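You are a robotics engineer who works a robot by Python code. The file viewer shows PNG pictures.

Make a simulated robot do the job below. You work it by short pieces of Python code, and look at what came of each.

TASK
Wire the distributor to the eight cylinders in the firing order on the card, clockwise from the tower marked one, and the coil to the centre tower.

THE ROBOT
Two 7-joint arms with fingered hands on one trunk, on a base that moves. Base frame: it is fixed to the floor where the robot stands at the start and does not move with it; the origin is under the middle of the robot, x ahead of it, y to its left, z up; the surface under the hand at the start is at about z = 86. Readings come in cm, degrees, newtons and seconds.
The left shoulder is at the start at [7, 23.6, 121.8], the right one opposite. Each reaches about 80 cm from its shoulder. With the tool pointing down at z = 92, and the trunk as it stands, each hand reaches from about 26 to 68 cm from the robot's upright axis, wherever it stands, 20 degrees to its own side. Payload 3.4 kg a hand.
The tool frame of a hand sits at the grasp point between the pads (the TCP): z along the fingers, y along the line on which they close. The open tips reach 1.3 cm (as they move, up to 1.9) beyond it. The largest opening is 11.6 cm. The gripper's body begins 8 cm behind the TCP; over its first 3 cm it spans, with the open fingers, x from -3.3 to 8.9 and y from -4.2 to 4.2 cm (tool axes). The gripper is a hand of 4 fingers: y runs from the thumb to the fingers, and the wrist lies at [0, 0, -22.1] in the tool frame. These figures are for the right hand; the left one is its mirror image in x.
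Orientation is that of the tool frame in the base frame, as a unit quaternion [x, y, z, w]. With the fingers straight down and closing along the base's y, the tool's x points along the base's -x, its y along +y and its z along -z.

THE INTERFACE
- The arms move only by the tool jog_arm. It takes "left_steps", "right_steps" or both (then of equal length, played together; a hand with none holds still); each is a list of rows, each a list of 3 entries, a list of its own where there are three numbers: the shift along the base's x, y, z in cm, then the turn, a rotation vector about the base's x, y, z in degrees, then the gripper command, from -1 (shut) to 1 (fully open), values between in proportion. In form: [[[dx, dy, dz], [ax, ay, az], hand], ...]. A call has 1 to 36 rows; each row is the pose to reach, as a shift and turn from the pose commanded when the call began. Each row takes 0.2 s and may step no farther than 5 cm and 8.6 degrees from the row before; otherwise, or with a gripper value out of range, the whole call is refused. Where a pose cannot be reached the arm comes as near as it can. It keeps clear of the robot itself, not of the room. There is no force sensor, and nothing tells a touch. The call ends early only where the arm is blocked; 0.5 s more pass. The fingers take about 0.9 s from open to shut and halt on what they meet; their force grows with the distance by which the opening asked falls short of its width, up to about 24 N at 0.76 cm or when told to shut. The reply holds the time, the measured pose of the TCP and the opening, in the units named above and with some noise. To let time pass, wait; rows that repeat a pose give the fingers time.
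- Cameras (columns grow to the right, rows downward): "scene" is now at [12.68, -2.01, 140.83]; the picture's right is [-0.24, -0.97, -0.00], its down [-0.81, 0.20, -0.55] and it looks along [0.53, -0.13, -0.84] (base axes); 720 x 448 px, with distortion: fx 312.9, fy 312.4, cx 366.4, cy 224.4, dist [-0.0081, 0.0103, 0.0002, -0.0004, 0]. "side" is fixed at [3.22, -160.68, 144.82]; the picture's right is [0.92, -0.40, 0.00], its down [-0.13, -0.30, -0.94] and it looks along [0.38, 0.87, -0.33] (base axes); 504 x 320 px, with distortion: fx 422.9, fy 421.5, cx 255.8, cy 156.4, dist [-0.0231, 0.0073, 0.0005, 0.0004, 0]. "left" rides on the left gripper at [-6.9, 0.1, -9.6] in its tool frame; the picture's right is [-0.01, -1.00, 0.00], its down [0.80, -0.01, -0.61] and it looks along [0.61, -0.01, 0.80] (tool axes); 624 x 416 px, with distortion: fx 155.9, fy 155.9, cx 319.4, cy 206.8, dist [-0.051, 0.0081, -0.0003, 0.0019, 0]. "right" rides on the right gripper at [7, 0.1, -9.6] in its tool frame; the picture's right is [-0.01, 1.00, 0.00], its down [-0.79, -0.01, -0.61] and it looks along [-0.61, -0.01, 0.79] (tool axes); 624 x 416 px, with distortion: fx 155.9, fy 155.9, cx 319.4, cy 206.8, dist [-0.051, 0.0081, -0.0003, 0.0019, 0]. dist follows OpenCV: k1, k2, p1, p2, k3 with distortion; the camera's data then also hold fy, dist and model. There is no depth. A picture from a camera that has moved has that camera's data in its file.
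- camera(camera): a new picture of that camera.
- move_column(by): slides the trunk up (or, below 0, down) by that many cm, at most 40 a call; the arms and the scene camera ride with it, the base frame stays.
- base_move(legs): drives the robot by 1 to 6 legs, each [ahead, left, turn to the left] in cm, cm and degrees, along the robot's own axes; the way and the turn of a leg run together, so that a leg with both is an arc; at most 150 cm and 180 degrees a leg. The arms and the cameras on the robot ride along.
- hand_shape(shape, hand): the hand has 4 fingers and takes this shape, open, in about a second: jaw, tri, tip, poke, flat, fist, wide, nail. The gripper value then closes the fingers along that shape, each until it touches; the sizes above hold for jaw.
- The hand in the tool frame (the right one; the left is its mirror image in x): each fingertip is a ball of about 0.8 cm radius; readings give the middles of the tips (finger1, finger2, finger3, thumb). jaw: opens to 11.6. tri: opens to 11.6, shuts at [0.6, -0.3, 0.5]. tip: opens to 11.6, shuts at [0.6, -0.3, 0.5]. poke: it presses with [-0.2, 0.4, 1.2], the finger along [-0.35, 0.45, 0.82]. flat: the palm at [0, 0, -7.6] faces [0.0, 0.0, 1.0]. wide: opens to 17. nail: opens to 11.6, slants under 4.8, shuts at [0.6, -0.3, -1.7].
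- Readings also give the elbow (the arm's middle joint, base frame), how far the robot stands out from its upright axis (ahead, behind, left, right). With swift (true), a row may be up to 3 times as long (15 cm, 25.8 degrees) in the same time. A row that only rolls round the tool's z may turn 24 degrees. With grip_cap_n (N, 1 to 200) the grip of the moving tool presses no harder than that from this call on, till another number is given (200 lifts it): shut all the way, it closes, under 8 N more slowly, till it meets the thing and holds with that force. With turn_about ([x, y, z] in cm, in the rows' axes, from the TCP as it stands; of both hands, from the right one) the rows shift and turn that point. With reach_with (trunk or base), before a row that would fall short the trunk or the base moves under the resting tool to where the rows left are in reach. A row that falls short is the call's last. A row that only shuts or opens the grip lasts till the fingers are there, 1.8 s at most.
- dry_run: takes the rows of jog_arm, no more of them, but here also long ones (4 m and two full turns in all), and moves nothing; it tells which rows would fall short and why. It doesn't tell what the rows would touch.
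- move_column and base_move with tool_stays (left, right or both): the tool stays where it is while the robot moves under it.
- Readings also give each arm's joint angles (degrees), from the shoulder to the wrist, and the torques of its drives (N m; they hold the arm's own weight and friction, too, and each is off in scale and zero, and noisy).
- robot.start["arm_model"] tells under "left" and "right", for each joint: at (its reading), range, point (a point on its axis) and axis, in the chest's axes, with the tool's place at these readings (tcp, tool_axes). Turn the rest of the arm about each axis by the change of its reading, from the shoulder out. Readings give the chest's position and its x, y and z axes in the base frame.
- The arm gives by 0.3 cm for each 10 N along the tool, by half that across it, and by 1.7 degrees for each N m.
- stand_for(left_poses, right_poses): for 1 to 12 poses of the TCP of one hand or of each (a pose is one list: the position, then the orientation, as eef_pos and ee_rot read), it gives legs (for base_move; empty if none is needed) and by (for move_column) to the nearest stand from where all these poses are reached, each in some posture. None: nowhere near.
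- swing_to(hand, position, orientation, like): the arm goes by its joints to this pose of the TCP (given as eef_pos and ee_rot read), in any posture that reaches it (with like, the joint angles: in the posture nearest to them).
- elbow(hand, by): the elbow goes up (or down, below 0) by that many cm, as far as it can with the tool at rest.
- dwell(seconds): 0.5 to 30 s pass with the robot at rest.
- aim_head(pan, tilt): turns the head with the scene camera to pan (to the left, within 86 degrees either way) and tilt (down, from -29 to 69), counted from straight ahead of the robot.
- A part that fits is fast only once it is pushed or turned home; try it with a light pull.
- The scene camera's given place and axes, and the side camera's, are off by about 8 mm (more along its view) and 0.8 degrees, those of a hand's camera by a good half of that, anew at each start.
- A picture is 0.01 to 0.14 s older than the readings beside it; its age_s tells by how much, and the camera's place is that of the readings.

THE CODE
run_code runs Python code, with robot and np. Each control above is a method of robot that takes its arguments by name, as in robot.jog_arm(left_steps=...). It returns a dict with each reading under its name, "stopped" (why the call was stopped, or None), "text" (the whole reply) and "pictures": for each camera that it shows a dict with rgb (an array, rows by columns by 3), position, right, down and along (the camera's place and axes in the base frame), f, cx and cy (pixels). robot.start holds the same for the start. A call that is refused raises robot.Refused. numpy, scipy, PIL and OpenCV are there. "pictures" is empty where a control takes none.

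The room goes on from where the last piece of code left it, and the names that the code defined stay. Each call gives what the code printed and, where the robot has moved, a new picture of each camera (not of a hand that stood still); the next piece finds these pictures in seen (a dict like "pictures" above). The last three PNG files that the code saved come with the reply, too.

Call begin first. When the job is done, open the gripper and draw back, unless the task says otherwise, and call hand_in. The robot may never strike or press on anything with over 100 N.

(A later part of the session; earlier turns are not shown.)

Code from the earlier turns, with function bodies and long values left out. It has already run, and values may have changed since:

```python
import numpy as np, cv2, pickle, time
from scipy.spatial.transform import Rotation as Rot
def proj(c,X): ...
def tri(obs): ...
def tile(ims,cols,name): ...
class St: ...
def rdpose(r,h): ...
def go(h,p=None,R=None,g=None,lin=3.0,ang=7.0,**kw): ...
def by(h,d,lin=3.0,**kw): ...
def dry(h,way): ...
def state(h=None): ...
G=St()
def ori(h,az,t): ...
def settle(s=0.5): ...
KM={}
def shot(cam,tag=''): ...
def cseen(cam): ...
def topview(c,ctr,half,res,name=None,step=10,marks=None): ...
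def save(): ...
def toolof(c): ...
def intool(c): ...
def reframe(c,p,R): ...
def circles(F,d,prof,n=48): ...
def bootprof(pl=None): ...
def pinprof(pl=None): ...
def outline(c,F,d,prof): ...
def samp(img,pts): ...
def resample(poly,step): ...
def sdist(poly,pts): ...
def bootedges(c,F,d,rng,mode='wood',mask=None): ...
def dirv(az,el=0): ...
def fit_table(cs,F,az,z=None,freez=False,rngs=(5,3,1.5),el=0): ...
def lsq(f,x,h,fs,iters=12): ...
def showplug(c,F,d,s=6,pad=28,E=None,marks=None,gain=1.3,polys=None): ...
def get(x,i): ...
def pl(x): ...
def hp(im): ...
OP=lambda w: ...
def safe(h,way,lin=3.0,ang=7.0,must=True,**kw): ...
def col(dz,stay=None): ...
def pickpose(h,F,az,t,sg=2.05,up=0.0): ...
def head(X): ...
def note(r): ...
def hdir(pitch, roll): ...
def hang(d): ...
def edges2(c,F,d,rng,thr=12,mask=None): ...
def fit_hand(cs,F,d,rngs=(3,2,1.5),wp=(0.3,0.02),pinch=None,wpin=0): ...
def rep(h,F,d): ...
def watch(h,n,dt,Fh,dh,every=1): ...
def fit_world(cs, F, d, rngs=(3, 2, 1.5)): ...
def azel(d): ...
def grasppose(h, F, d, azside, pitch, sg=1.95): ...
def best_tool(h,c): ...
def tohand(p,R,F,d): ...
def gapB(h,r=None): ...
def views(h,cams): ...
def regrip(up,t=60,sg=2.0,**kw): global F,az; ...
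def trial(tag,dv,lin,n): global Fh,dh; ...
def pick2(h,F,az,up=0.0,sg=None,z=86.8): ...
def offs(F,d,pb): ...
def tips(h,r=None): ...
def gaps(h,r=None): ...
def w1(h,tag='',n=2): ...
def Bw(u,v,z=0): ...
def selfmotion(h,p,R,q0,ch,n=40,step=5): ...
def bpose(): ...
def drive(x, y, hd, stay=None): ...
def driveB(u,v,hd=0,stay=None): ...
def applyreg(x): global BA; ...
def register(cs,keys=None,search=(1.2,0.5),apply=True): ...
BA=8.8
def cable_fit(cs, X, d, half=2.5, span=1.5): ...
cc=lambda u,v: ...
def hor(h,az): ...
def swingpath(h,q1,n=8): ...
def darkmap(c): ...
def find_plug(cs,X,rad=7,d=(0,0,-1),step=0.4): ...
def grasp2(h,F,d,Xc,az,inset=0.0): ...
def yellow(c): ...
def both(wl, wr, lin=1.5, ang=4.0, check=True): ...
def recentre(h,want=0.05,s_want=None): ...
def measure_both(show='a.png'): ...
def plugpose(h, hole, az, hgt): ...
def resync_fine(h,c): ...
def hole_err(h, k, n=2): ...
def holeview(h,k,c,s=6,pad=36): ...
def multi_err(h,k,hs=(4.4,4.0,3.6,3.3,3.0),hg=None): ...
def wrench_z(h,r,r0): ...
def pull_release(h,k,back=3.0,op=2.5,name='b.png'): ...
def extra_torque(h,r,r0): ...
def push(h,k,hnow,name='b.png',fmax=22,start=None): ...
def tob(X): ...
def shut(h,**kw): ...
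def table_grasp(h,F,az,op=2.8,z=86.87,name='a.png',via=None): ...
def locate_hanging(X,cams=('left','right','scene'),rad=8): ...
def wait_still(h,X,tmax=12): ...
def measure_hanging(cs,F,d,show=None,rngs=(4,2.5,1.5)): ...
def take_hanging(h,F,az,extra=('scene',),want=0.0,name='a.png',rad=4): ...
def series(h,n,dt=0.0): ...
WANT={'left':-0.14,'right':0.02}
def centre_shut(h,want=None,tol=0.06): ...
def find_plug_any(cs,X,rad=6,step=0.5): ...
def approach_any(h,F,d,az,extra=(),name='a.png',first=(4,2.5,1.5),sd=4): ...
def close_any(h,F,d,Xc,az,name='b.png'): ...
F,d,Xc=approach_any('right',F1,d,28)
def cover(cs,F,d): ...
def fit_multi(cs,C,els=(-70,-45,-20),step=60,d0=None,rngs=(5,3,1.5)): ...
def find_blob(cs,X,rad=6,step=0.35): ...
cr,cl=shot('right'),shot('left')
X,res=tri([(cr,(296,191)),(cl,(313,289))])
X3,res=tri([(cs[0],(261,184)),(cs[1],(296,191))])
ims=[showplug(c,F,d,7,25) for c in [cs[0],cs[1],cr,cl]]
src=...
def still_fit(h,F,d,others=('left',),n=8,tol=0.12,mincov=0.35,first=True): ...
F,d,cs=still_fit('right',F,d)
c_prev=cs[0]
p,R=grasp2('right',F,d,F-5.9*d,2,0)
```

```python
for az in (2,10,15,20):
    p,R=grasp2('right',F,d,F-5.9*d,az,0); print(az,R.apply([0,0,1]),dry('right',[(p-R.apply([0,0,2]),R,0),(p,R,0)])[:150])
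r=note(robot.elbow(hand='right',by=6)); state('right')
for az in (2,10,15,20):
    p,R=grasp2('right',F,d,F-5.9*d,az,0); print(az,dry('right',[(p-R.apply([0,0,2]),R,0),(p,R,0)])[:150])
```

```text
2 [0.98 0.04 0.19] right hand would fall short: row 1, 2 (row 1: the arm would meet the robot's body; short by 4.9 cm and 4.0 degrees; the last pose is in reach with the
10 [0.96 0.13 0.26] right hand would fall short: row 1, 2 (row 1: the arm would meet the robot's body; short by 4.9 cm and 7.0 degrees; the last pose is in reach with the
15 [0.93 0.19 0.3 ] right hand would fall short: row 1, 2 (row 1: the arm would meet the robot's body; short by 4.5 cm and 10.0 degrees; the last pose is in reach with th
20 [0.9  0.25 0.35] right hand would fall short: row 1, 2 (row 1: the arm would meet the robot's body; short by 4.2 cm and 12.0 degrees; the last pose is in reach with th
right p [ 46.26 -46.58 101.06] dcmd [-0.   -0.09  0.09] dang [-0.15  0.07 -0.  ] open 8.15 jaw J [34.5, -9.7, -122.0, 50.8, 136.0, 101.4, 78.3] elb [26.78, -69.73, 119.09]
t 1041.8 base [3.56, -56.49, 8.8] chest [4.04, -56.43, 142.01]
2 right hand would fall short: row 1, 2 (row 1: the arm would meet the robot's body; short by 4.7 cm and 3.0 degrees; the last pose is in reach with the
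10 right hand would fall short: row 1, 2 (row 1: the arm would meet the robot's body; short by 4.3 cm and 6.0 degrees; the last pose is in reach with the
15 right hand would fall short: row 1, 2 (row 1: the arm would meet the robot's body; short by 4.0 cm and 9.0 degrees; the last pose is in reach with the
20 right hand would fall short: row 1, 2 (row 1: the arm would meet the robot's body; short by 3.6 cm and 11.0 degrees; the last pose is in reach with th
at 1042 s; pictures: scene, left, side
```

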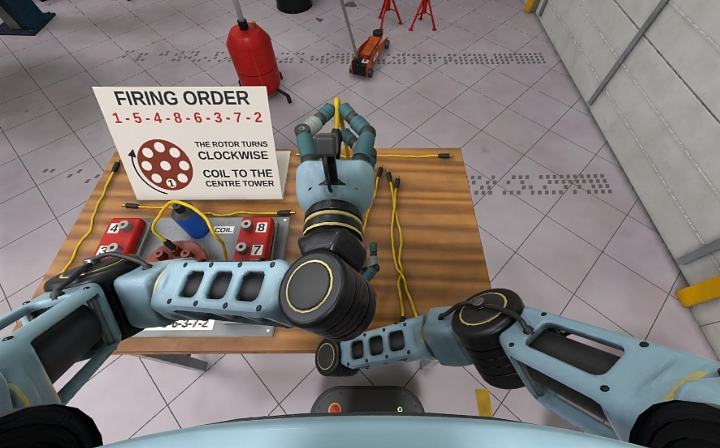

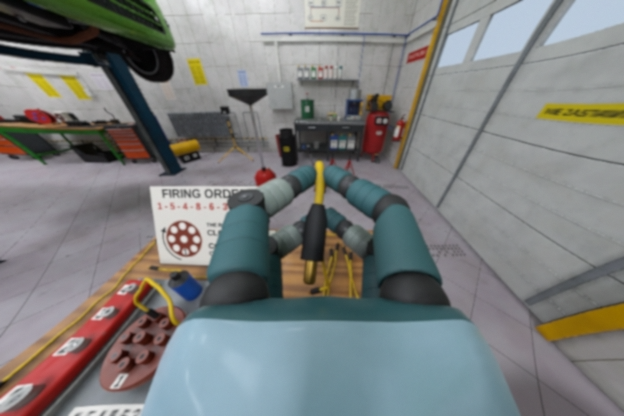

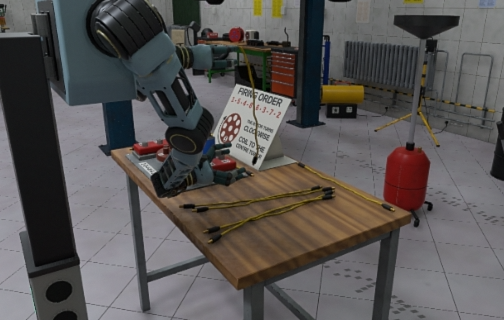

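```python
col(-6,'both'); state(); settle(2)
F,d,cs=still_fit('right',F,d); c_prev=cs[0]
p,R=grasp2('right',F,d,F-5.9*d,2,0)
safe('right',[(p-R.apply([0,0,2]),R,OP(6))],lin=1.0); settle(1)
F,d,cs=still_fit('right',F,d)
F,d,Xc=measure_hanging(cs+[c_prev],F,d,None,(2.5,1.5))
tile([showplug(c,F,d,6,34,marks=[proj(c,Xc)]) for c in cs+[c_prev]],4,'a.png')
if cover(cs,F,d)[0]>0.4: close_any('right',F,d,Xc,2)
```

```text
left p [ 46.48 -46.65 132.96] dcmd [-0.09  0.12 -0.04] dang [ 0.08  0.01 -0.12] open 0.03 jaw J [46.6, 17.7, -71.9, 140.4, 142.5, 105.3, -32.9] elb [25.96, -23.36, 118.39]
right p [ 46.28 -46.62 101.07] dcmd [ 0.02 -0.13  0.1 ] dang [ 0.08  0.47 -0.11] open 8.15 jaw J [44.0, -3.4, -121.4, 72.6, 138.2, 108.5, 68.9] elb [31.1, -72.01, 115.47]
t 1043.3 base [3.56, -56.49, 8.8] chest [4.03, -56.53, 136.16]
  still 2 [ 54.21 -43.55  98.69] [ 83.4 -51.6] cover [0.53 0.7 ]
  still 2 [ 54.43 -43.54  98.54] [ 78.5 -50.3] cover [0.8  0.41]
  plug [ 54.44 -43.53  98.56] [ 78. -50.] ([79, 15, 46], 0.21) cable off [-0.04  0.12  0.06] [0.63 0.87 0.65]
  pred off -0.10 s 2.16 y -0.10 pitch -90.2 roll -2.2 tip [-5.41 -0.24  0.37] cable [ 1.82 -0.09  0.37]
  open [0.16 2.32 0.01] spread 0.02 [-98.1  -2.3] ([86], 0.06)
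  open [-0.07  2.1   0.02] spread 0.01 [-97.5  -2.3] ([84], 0.06)
  open [0.04 2.09 0.01] spread 0.02 [-98.3  -2.4] ([86], 0.08)
(2.39, 1.75) [ 1.85  1.01  0.55 -1.87  1.22  0.43 -1.91 -1.17  0.46  1.85 -0.74  0.58]
shut 1064.1 off 0.02 s 2.11 y -0.04 pitch -104.0 roll -1.5 tip [-5.26 -0.13 -0.34] (2.39, 1.75) 0.07
at 1064 s; pictures: scene, right, left, side, a.png, b.png
```

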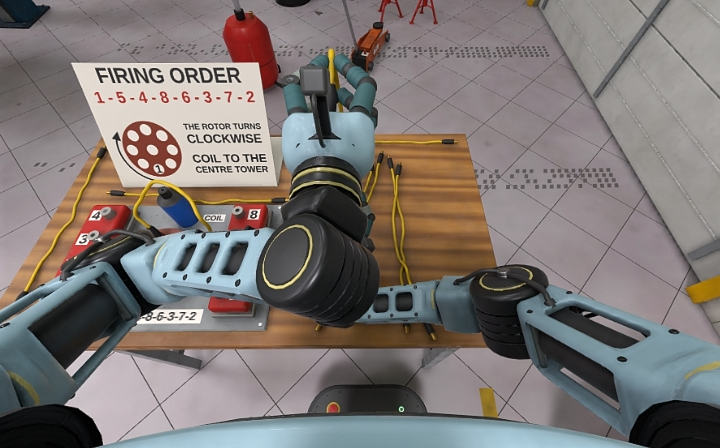

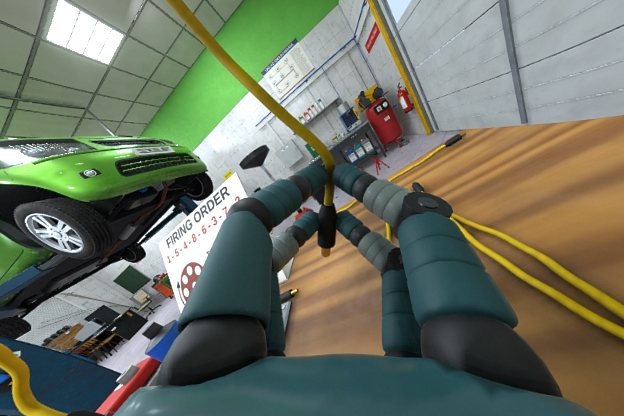

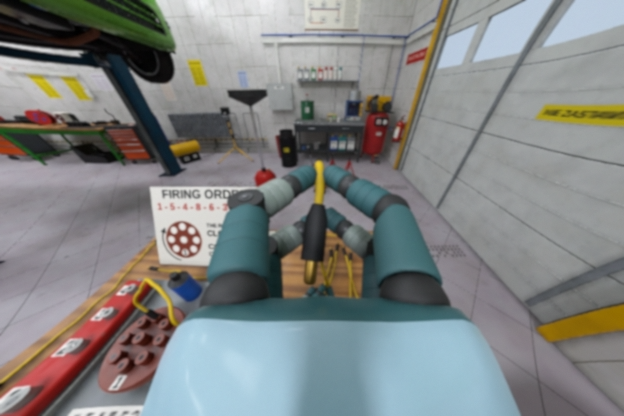

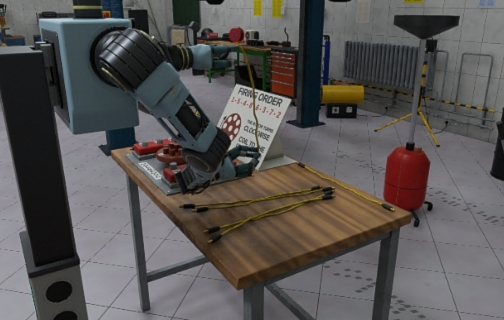

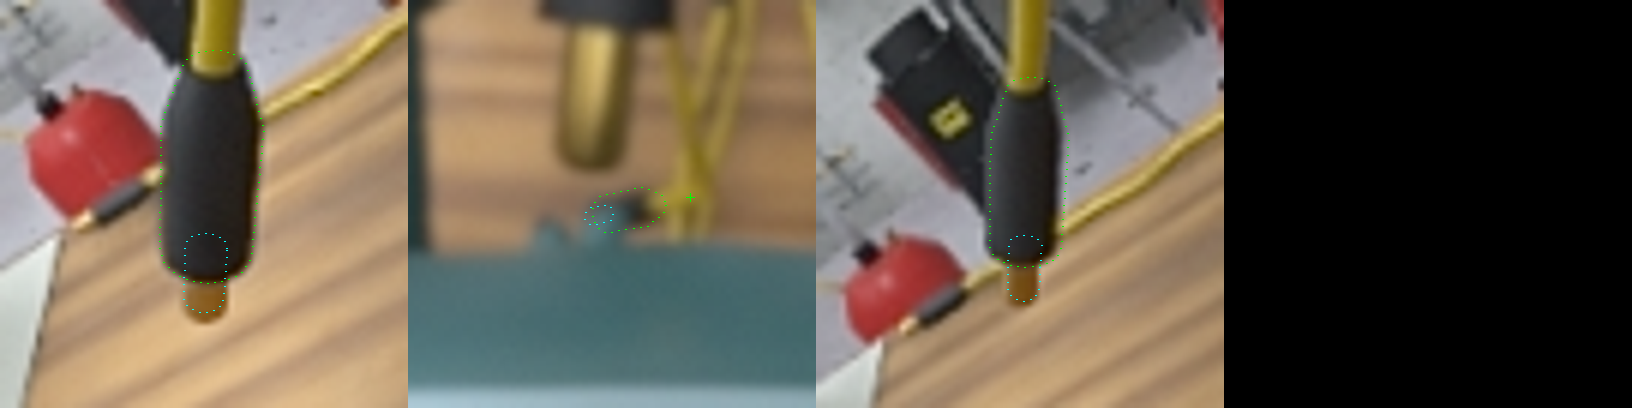

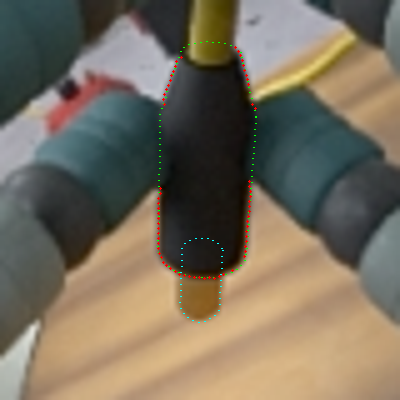

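```python
src='''
def horr(h,az,roll=0,pitch=0):
    # roll>0: camera toward the middle; pitch>0: fingers down
    return ori(h,az+BA,90-pitch)*Rot.from_euler('z',roll*(-1 if h=='right' else 1),degrees=True)
'''
open('lib24.py','w').write(src); exec(src)
print(KM['right']['rng'].T, KM['left']['rng'].T)
both([(Bw(4,-38,130),hor('left',-20))],[(Bw(8,-46,108),horr('right',15,-20))],lin=1.0,ang=3)
driveB(-42,-52); print(gaps('left'),gaps('right'))
both([(Bw(6,-39,121),hor('left',-30))],[(Bw(6,-57,120),horr('right',28,10))],lin=1.0,ang=3)
print(gaps('left'),gaps('right')); state(); w1('right').save('a.png')
```

```text
[[ -66.  -23. -147.    2. -164. -115. -172.]
 [ 170.  147.  147.  144.  164.  115.  172.]] [[ -66.  -23. -147.    2. -164. -115. -172.]
 [ 170.  147.  147.  144.  164.  115.  172.]]
NOT REACHABLE: left hand would fall short: row 1 (row 1: joint 4 at its end (1 is at the shoulder); short by 4.1 cm and 15.0 degrees; the last pose is in reach with the trunk moved by -20.0 cm; with reach_with the robot looks for a place from which the rows are in reach)
left fingertips at the last pose, as now bent (base frame): [[48.6, -41.5, 131.9], [48.0, -42.2, 128.1], [48.1, -43.3, 128.1], [48.4, -43.3, 131.9]]
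right fingertips at the last pose, as now bent (base frame): [[54.3, -51.0, 109.5], [53.7, -50
Traceback (most recent call last):
  File "code106", line 8, in <module>
    both([(Bw(4,-38,130),hor('left',-20))],[(Bw(8,-46,108),horr('right',15,-20))],lin=1.0,ang=3)
    ~~~~^^^^^^^^^^^^^^^^^^^^^^^^^^^^^^^^^^^^^^^^^^^^^^^^^^^^^^^^^^^^^^^^^^^^^^^^^^^^^^^^^^^^^^^^
  File "code57", line 15, in both
    if not t.startswith('every row'): print('NOT REACHABLE:',t[:500]); raise RuntimeError('not reachable')
                                                                       ^^^^^^^^^^^^^^^^^^^^^^^^^^^^^^^^^^^
RuntimeError: not reachable
at 1064 s; pictures: scene, side
```

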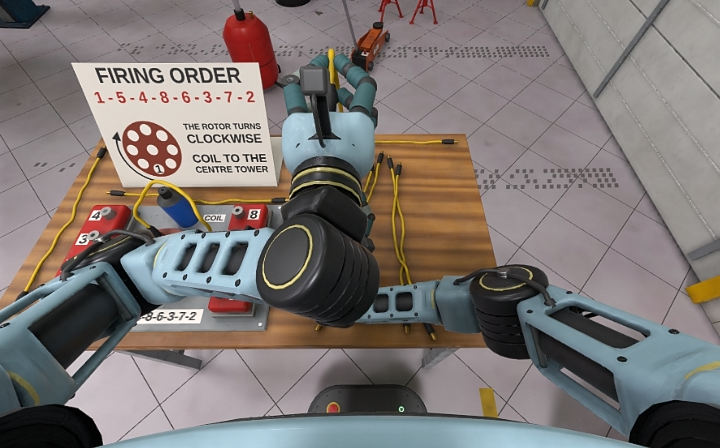

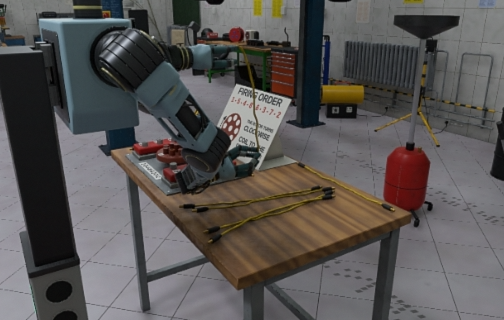

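```python
both([(Bw(11,-40,129),hor('left',-20))],[(Bw(12,-48,108),horr('right',15,-20))],lin=1.0,ang=3)
driveB(-44,-52); print(gaps('left'),gaps('right'))
both([(Bw(10,-39,120),hor('left',-30))],[(Bw(10,-57,119),horr('right',28,10))],lin=1.0,ang=3)
print(gaps('left'),gaps('right')); state(); w1('right').save('a.png')
```

```text
resync left [-0.42  0.75 -0.03]
resync right [-0.41  0.55  0.06]
(1.09, 1.91) (2.39, 1.77)
(1.09, 1.91) (2.39, 1.77)
left p [ 54.   -42.78 119.94] dcmd [-0.02 -0.2  -0.06] dang [-0.17 -0.05  0.18] open 0.03 jaw J [18.9, 60.5, -45.3, 125.6, 140.8, 22.6, 3.5] elb [9.56, -15.69, 122.32]
right p [ 56.8  -60.59 118.84] dcmd [ 0.02 -0.22 -0.16] dang [ 0.3   0.15 -0.31] open 0.0 jaw J [87.3, 45.6, -121.7, 122.2, 140.6, 58.8, 22.2] elb [36.66, -100.41, 133.62]
t 1072.3 base [3.12, -64.06, 8.8] chest [3.2, -63.63, 136.11]
 1072.3 off 0.02 s 2.11 y -0.03 pitch -103.1 roll -2.0 tip [-5.27 -0.15 -0.28] (2.39, 1.77) 0.07
at 1072 s; pictures: scene, right, left, side, a.png
```

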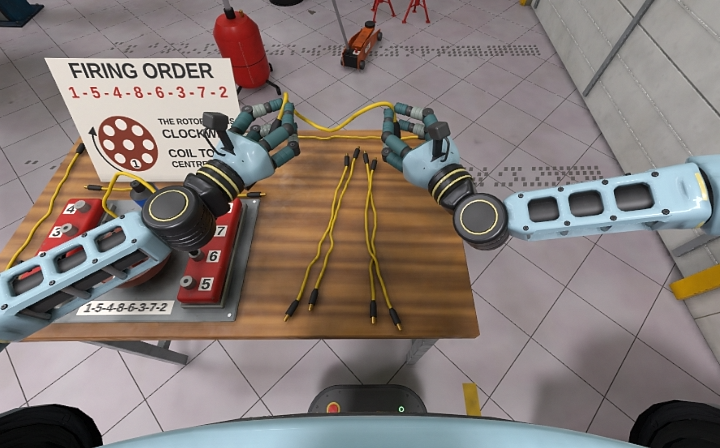

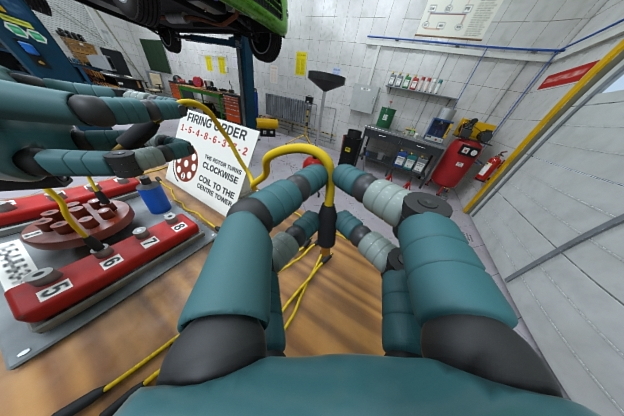

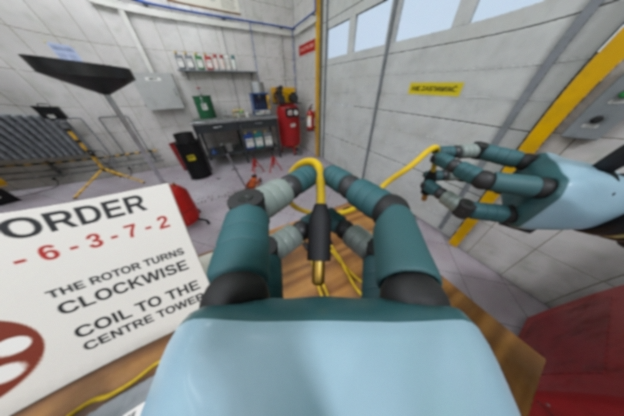

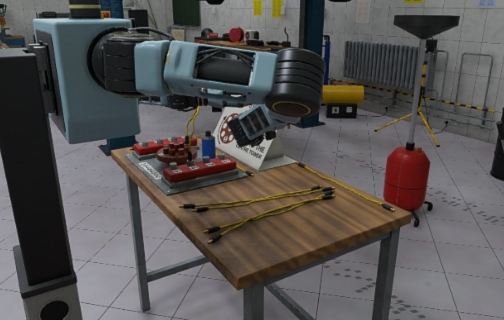

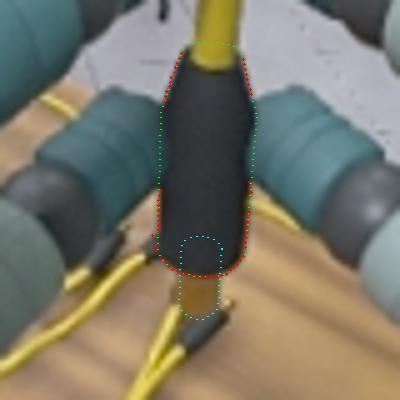

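```python
col(5,'both')
both([(Bw(10,-42,112),hor('left',-30)),(Bw(10,-46,103.5),hor('left',-30))],[(Bw(9,-58,127),horr('right',30,40)),(Bw(8,-54,134),horr('right',35,60))],lin=1.0,ang=3)
print(gaps('left'),gaps('right')); state(); w1('right').save('a.png')
```

```text
(1.09, 1.91) (2.39, 1.77)
left p [ 55.09 -49.74 103.54] dcmd [-0.   -0.24  0.04] dang [-0.24  0.04  0.25] open 0.03 jaw J [11.9, 29.9, -54.5, 84.7, 65.5, 25.5, 56.1] elb [10.94, -26.99, 116.79]
right p [ 54.26 -57.85 134.06] dcmd [-0.08 -0.14  0.06] dang [0.12 0.16 0.06] open 0.0 jaw J [108.4, 47.5, -122.4, 132.5, 157.3, 50.9, -30.8] elb [35.7, -101.28, 145.68]
t 1079.3 base [3.12, -64.06, 8.8] chest [3.17, -63.59, 140.8]
 1079.3 off 0.05 s 2.12 y -0.04 pitch -104.2 roll -1.6 tip [-5.28 -0.13 -0.32] (2.39, 1.77) 0.16
at 1080 s; pictures: scene, right, left, side, a.png
```

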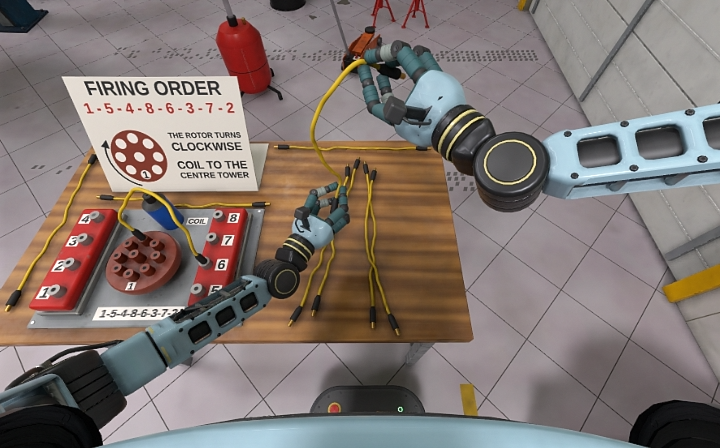

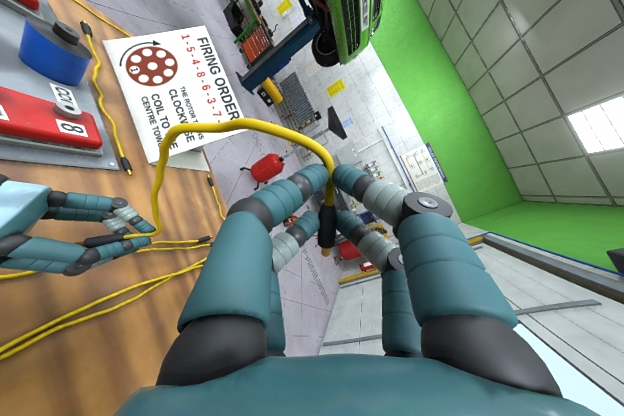

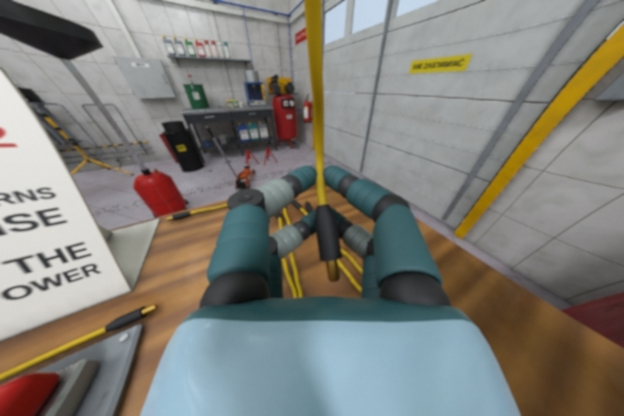

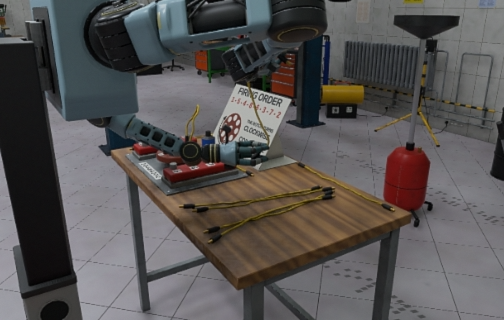

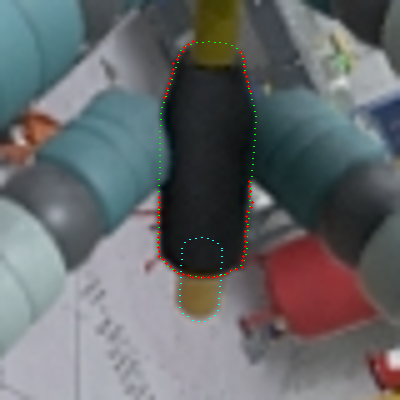

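```python
go('left',g=OP(9)); p,R=G.cmd['left']; go('left',p-R.apply([0,0,5])+[0,0,-1],lin=1.0); settle(3)
cs=[shot('left'),shot('right'),shot('scene')]
C=find_blob(cs,np.array([56,-49,100.]),rad=6); print(C)
F,d,cv=fit_multi(cs,C,d0=np.array([0,0,-1.]))
tile([showplug(c,F,d,6,34) for c in cs],4,'a.png'); print(gaps('right'))
```

```text
[ 50.   -49.05 100.3 ]
  multi [ 48.17 -49.85  99.09] [-153.   -44.3] cover [0.52 0.71 0.2 ] y 0.83
(2.39, 1.77)
at 1086 s; pictures: scene, left, side, a.png
```

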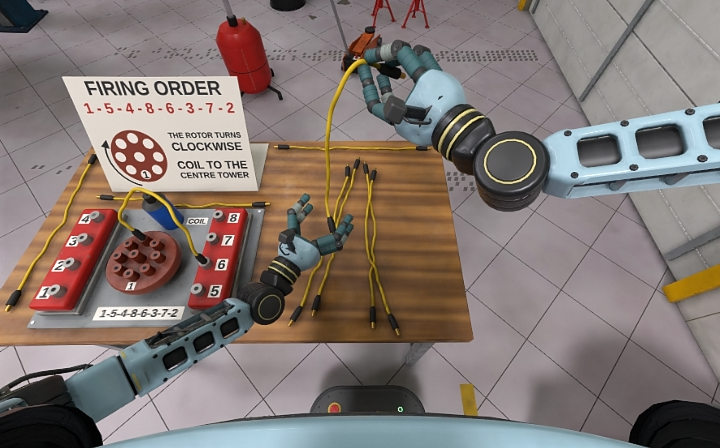

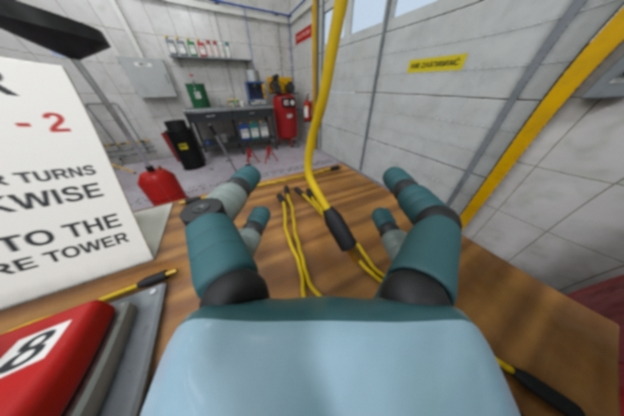

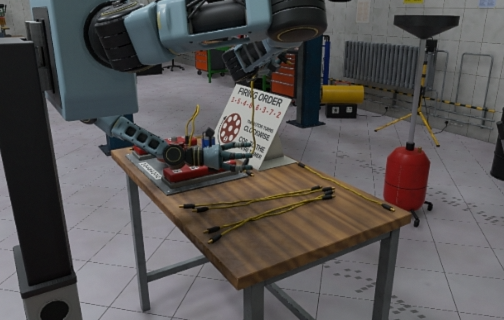

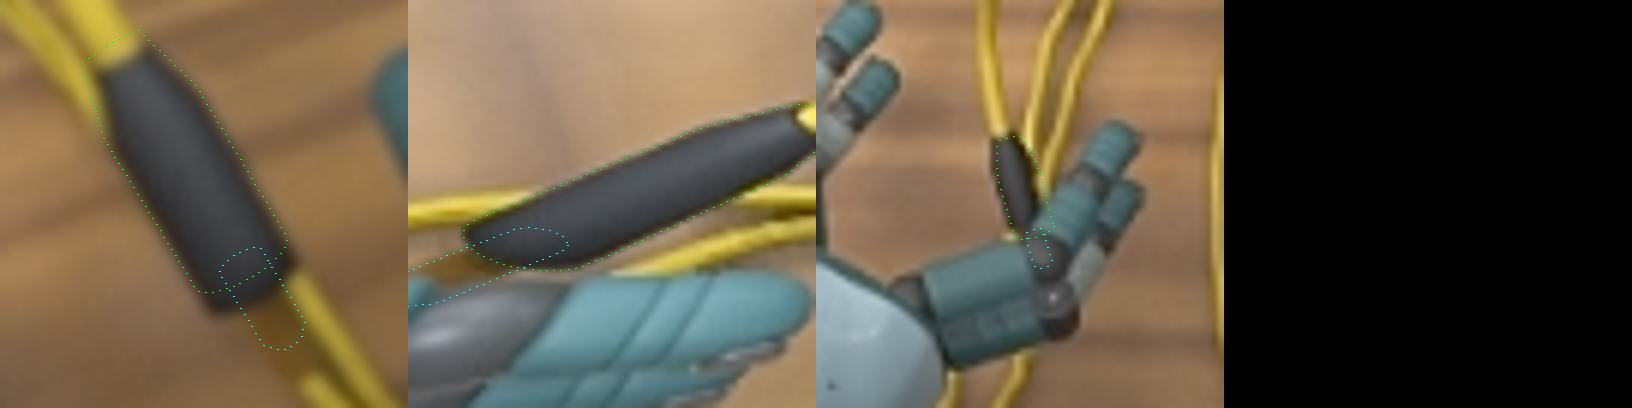

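```python
p,R=G.cmd['left']; safe('left',[(p-R.apply([0,0,5]),R,OP(10))],lin=1.5)
p0,R0=G.cmd['right']; Fh,dh=tohand(p0,R0,F,d)
safe('right',[(Bw(13,-60,135),horr('right',60,60),None)],lin=0.8,ang=2)
p1,R1=G.cmd['right']; F,d=p1+R1.apply(Fh),R1.apply(dh); print(F,tob(F),azel(d))
p,R=grasp2('left',F,d,F-5.9*d,-45,0); print(p,R.apply([0,0,1]))
safe('left',[(p-R.apply([0,0,9]),R,OP(8))],lin=1.5,ang=4); settle(2)
F,d,cs=still_fit('left',F,d,others=('scene','right'))
tile([showplug(c,F,d,6,34) for c in cs],4,'a.png'); state(); print(gaps('right'))
```

```text
[ 51.28 -58.36 100.09] [  4.88 -54.17 100.09] (-127.9964604294689, -44.26662633178819)
[ 52.66 -55.81 102.89] [ 0.8  -0.6  -0.02]
  still 4 [ 50.74 -58.42 100.37] [-128.6  -44.4] cover [0.68 0.18 0.83]
left p [ 45.43 -50.61 103.13] dcmd [-0.05 -0.23  0.1 ] dang [-0.03 -0.03  0.25] open 8.04 jaw J [17.3, 47.8, -73.7, 95.5, 56.4, 33.2, 117.4] elb [10.12, -20.09, 121.6]
right p [ 60.25 -62.9  135.  ] dcmd [ 0.05 -0.02  0.  ] dang [ 0.39  0.04 -0.08] open 0.0 jaw J [106.3, 58.7, -120.1, 106.7, 53.2, 23.2, 68.2] elb [32.61, -105.66, 143.8]
t 1103.8 base [3.12, -64.06, 8.8] chest [3.21, -63.8, 140.83]
(2.39, 1.77)
at 1104 s; pictures: scene, right, left, side, a.png
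```

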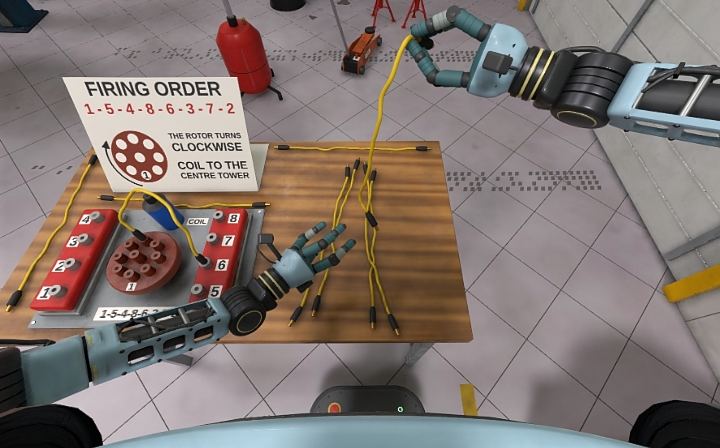

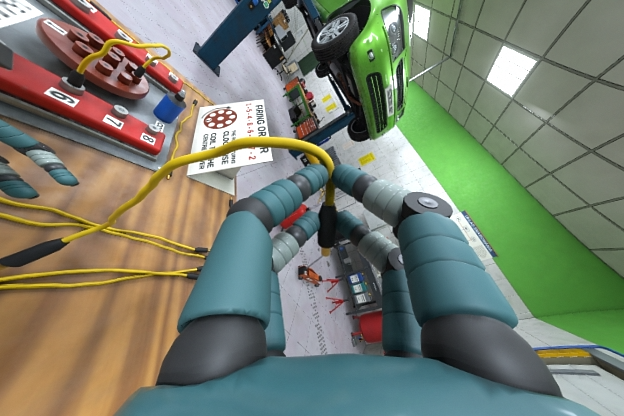

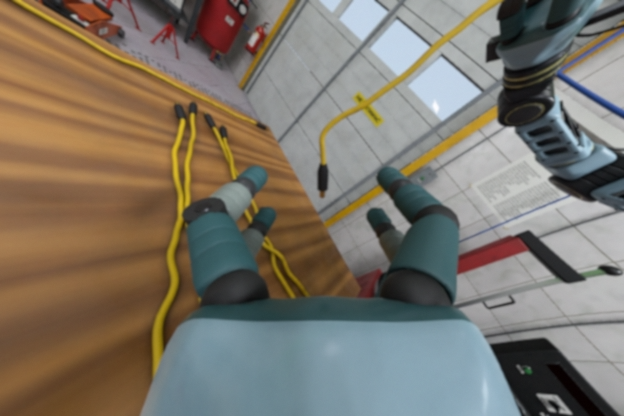

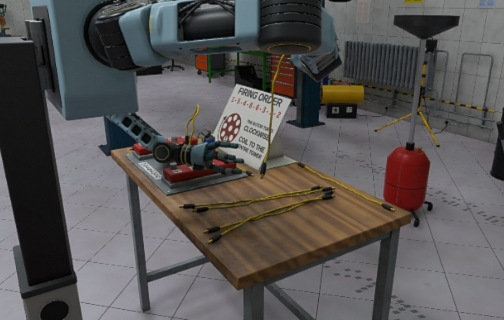

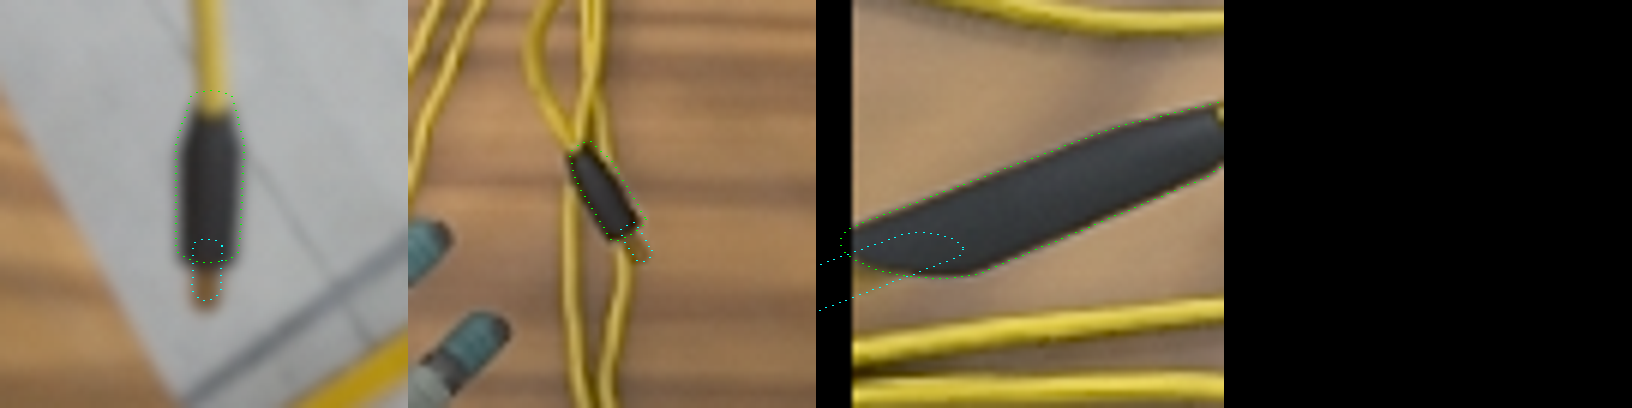

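```python
src='''
def take_any(h,F,d,az,others=('scene',),prev=(),name='a.png'):
    p,R=grasp2(h,F,d,F-5.9*d,az,0)
    safe(h,[(p-R.apply([0,0,2]),R,OP(6))],lin=1.2); settle(1)
    F,d,cs=still_fit(h,F,d,others=others); cs=cs+list(prev)
    F,d,Xc=measure_hanging(cs,F,d,None,(2.5,1.5))
    ims=[showplug(c,F,d,5,34,marks=[proj(c,Xc)]) for c in cs]; tile(ims,5,name)
    if cover(cs,F,d)[0]<0.4: raise RuntimeError('poor fit')
    close_any(h,F,d,Xc,az)
'''
open('lib25.py','w').write(src); exec(src)
WANT['left']=-0.18
take_any('left',F,d,-45,others=('scene',),prev=[cs[0]])
```

```text
still 2 [ 50.59 -58.27 100.28] [-130.9  -44.2] cover [0.83 0.43]
  plug [ 50.6  -58.34 100.26] [-129.1  -44.4] ([78, 21, 63], 0.32) cable off [-0.1   0.1  -0.15] [0.57 0.42]
  pred off -0.12 s 1.97 y 0.14 pitch 92.2 roll 2.0 tip [5.21 0.26 0.23] cable [-1.95  0.14  0.37]
  open [-0.31  1.91  0.09] spread 0.06 [91.9  2.3] ([84], 0.06)
  open [-0.19  2.05  0.02] spread 0.03 [91.4  2.3] ([81], 0.04)
(2.45, 1.83) [-1.97  1.21  0.56  1.81  1.16  0.36  1.88 -1.29  0.45 -1.93 -0.62  0.57]
shut 1118.4 off 0.11 s 2.45 y -0.17 pitch 101.5 roll -3.0 tip [ 5.64 -0.37 -0.17] (2.45, 1.83) 0.15
at 1118 s; pictures: scene, left, side, a.png, b.png
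```

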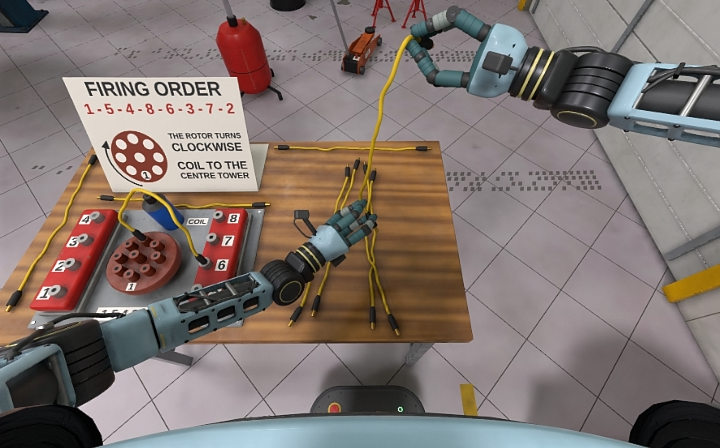

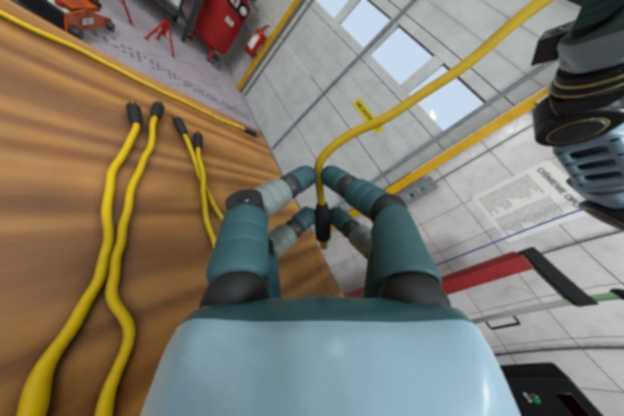

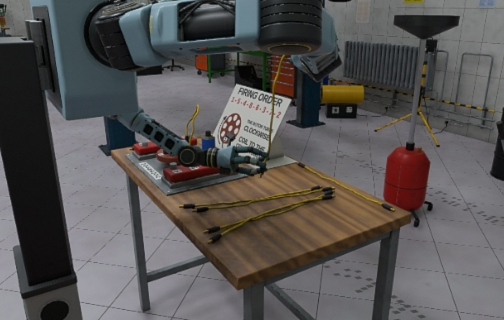

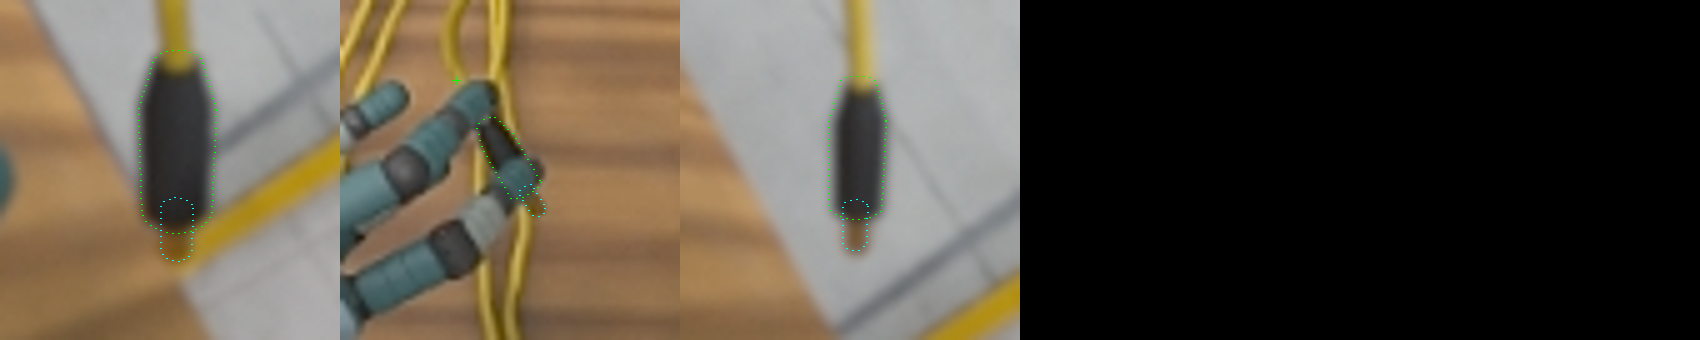

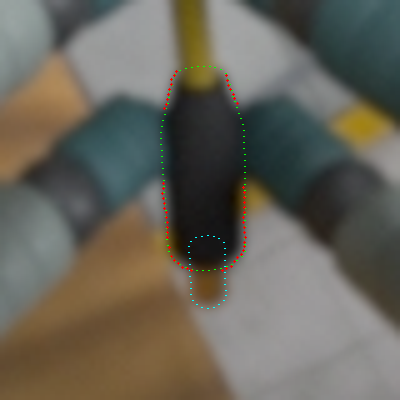

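```python
pL=G.cmd['left'][0].copy(); pL[2]=102; pR=G.cmd['right'][0]
both([(pL,horr('left',-45,-20)),(pL,hor('left',-45))],[((pR+pL)/2*[1,1,0]+[0,0,135.5],horr('right',60,115)),(pL+[0,0,36],horr('right',60,178))],lin=1.0,ang=4)
settle(); r0=G.last; print(gaps('left'),gaps('right')); state()
```

```text
(2.45, 1.83) (2.39, 1.69)
left p [ 51.83 -55.87 102.1 ] dcmd [-0.17 -0.32  0.1 ] dang [ 0.1   0.05 -0.16] open 0.02 jaw J [18.6, 30.6, -66.4, 80.4, 45.8, 27.1, 78.4] elb [13.47, -26.51, 118.01]
right p [ 52.   -55.63 137.92] dcmd [-0.   -0.08 -0.08] dang [ 0.08  0.26 -0.18] open 0.0 jaw J [75.5, 57.7, -80.0, 124.7, 15.2, -6.6, -20.7] elb [33.09, -105.12, 136.85]
t 1125.3 base [3.12, -64.06, 8.8] chest [3.23, -63.61, 140.92]
at 1125 s; pictures: scene, right, left, side
```

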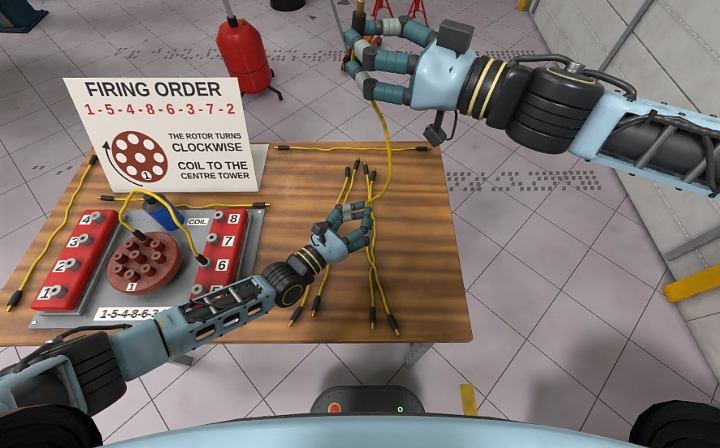

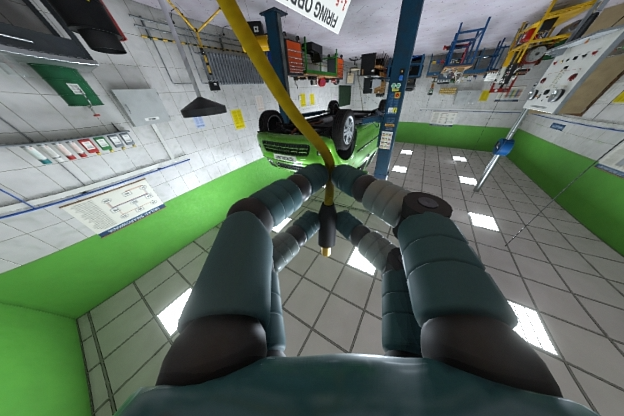

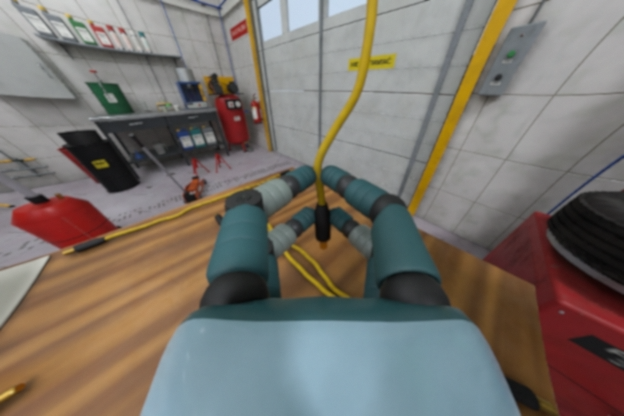

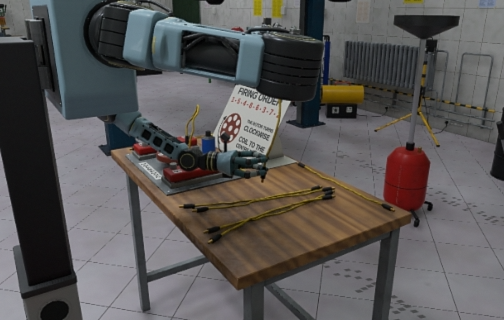

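```python
by('left',[0,0,-0.6],lin=0.3); r0=G.last
for i in range(12):
    by('left',[0,0,-0.35],lin=0.2); f=wrench_z('left',G.last,r0); dz=rdpose(G.last,'right')[0][2]-rdpose(G.last,'left')[0][2]
    print(round(dz,2),f.round(1),gaps('left'),gaps('right'))
    if f[2]>2.0: break
tile([w1('left'),w1('right')],2,'a.png')
```

```text
36.77 [-0.9  0.8  0.2] (2.45, 1.83) (2.39, 1.69)
37.25 [-0.2  0.1  0.1] (2.45, 1.83) (2.39, 1.69)
37.55 [0.5 0.5 0.2] (2.45, 1.83) (2.39, 1.69)
37.89 [ 0.1 -0.1  0.3] (2.45, 1.83) (2.39, 1.69)
38.14 [-0.4  0.5  1.1] (2.45, 1.83) (2.39, 1.69)
38.65 [0.5 0.4 1. ] (2.45, 1.83) (2.39, 1.69)
39.13 [0.2 0.5 2.6] (2.45, 1.83) (2.39, 1.69)
 1131.9 off -0.17 s 2.36 y -0.16 pitch 98.4 roll -2.4 tip [ 5.54 -0.32 -0.23] (2.45, 1.83) 0.07
 1131.9 off 0.29 s 2.17 y -0.02 pitch -108.3 roll -0.6 tip [-5.33 -0.06 -0.35] (2.39, 1.69) 0.21
at 1132 s; pictures: scene, left, side, a.png
```

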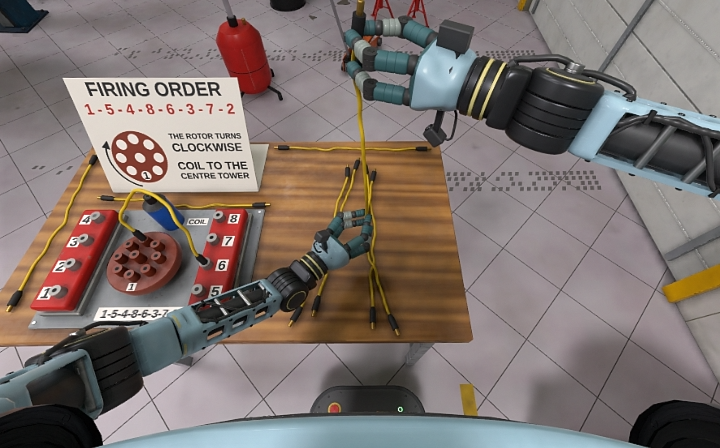

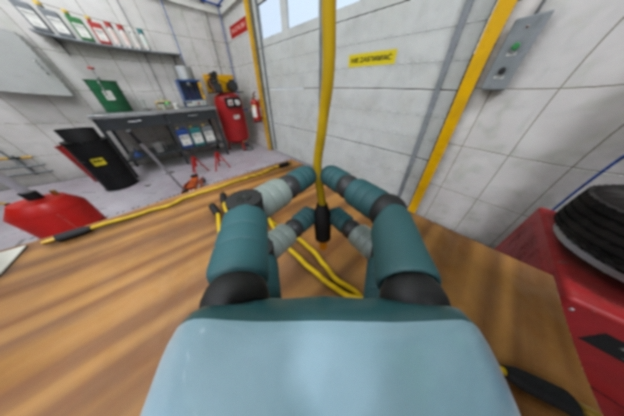

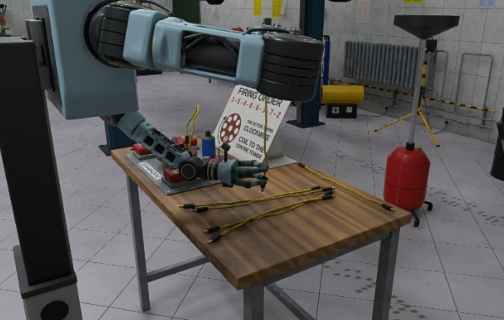

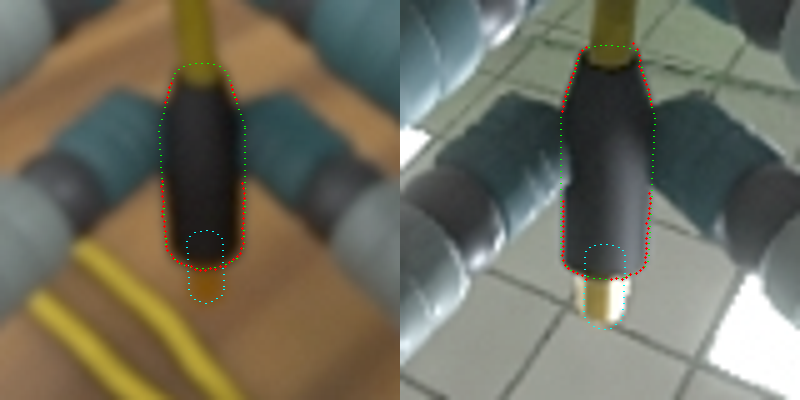

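```python
src='''
def arc_way(pL0,pL1,azL,azR,n=8,Lc=34.8):
    wl=[];wr=[]; e=dirv(azR-90+BA); up=np.array([0,0,1.])
    for i in range(1,n+1):
        th=np.pi*i/n; pL=pL0+(pL1-pL0)*i/n; tg=np.cos(th)*up+np.sin(th)*e
        wl.append((pL,hor('left',azL))); wr.append((pL+1.9*up+Lc/th*((1-np.cos(th))*e+np.sin(th)*up)+1.9*tg,horr('right',azR,180-np.degrees(th))))
    return wl,wr
'''
open('lib26.py','w').write(src); exec(src)
by('left',[0,0,0.7],lin=0.3)
wl,wr=arc_way(G.cmd['left'][0].copy(),Bw(1,-50,116),-45,60)
for a,b in zip(wl,wr): print(tob(a[0]),tob(b[0]))
both(wl,wr,lin=1.2,ang=4.5); settle(); print(gaps('left'),gaps('right')); state()
tile([w1('left'),w1('right')],2,'a.png')
print([ (k,v) for k,v in G.last.items() if 'stand' in k or 'out' in k])
```

```text
[  5.39 -51.31 101.69] [ 11.86 -55.05 139.26]
[  4.77 -51.12 103.74] [ 17.17 -58.29 138.31]
[  4.14 -50.94 105.78] [ 21.45 -60.93 135.7 ]
[  3.51 -50.75 107.83] [ 24.34 -62.78 131.88]
[  2.88 -50.56 109.87] [ 25.63 -63.69 127.42]
[  2.26 -50.37 111.91] [ 25.25 -63.65 122.91]
[  1.63 -50.19 113.96] [ 23.35 -62.73 118.95]
[  1. -50. 116.] [ 20.19 -61.08 116.  ]
(2.45, 1.83) (2.39, 1.69)
left p [ 46.87 -55.1  116.02] dcmd [ 0.06 -0.27  0.02] dang [-0.1  -0.05  0.2 ] open 0.02 jaw J [-8.3, 34.2, -34.3, 120.5, 53.8, -2.6, 58.4] elb [2.96, -25.55, 117.71]
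right p [ 67.57 -62.97 115.99] dcmd [ 0.1  -0.13 -0.01] dang [ 0.18  0.32 -0.12] open 0.0 jaw J [79.4, 33.8, -124.0, 63.1, 56.8, 49.2, 122.9] elb [38.28, -95.95, 135.12]
t 1148.6 base [3.12, -64.06, 8.8] chest [3.21, -63.67, 141.02]
 1148.6 off -0.15 s 2.38 y -0.15 pitch 102.8 roll -2.2 tip [ 5.51 -0.29 -0.5 ] (2.45, 1.83) 0.07
 1148.6 off 0.05 s 2.08 y -0.03 pitch -103.4 roll -1.4 tip [-5.25 -0.11 -0.27] (2.39, 1.69) 0.1
[('stands out', [67.0, 26.3, 45.0, 44.3])]
at 1149 s; pictures: scene, right, left, side, a.png
```

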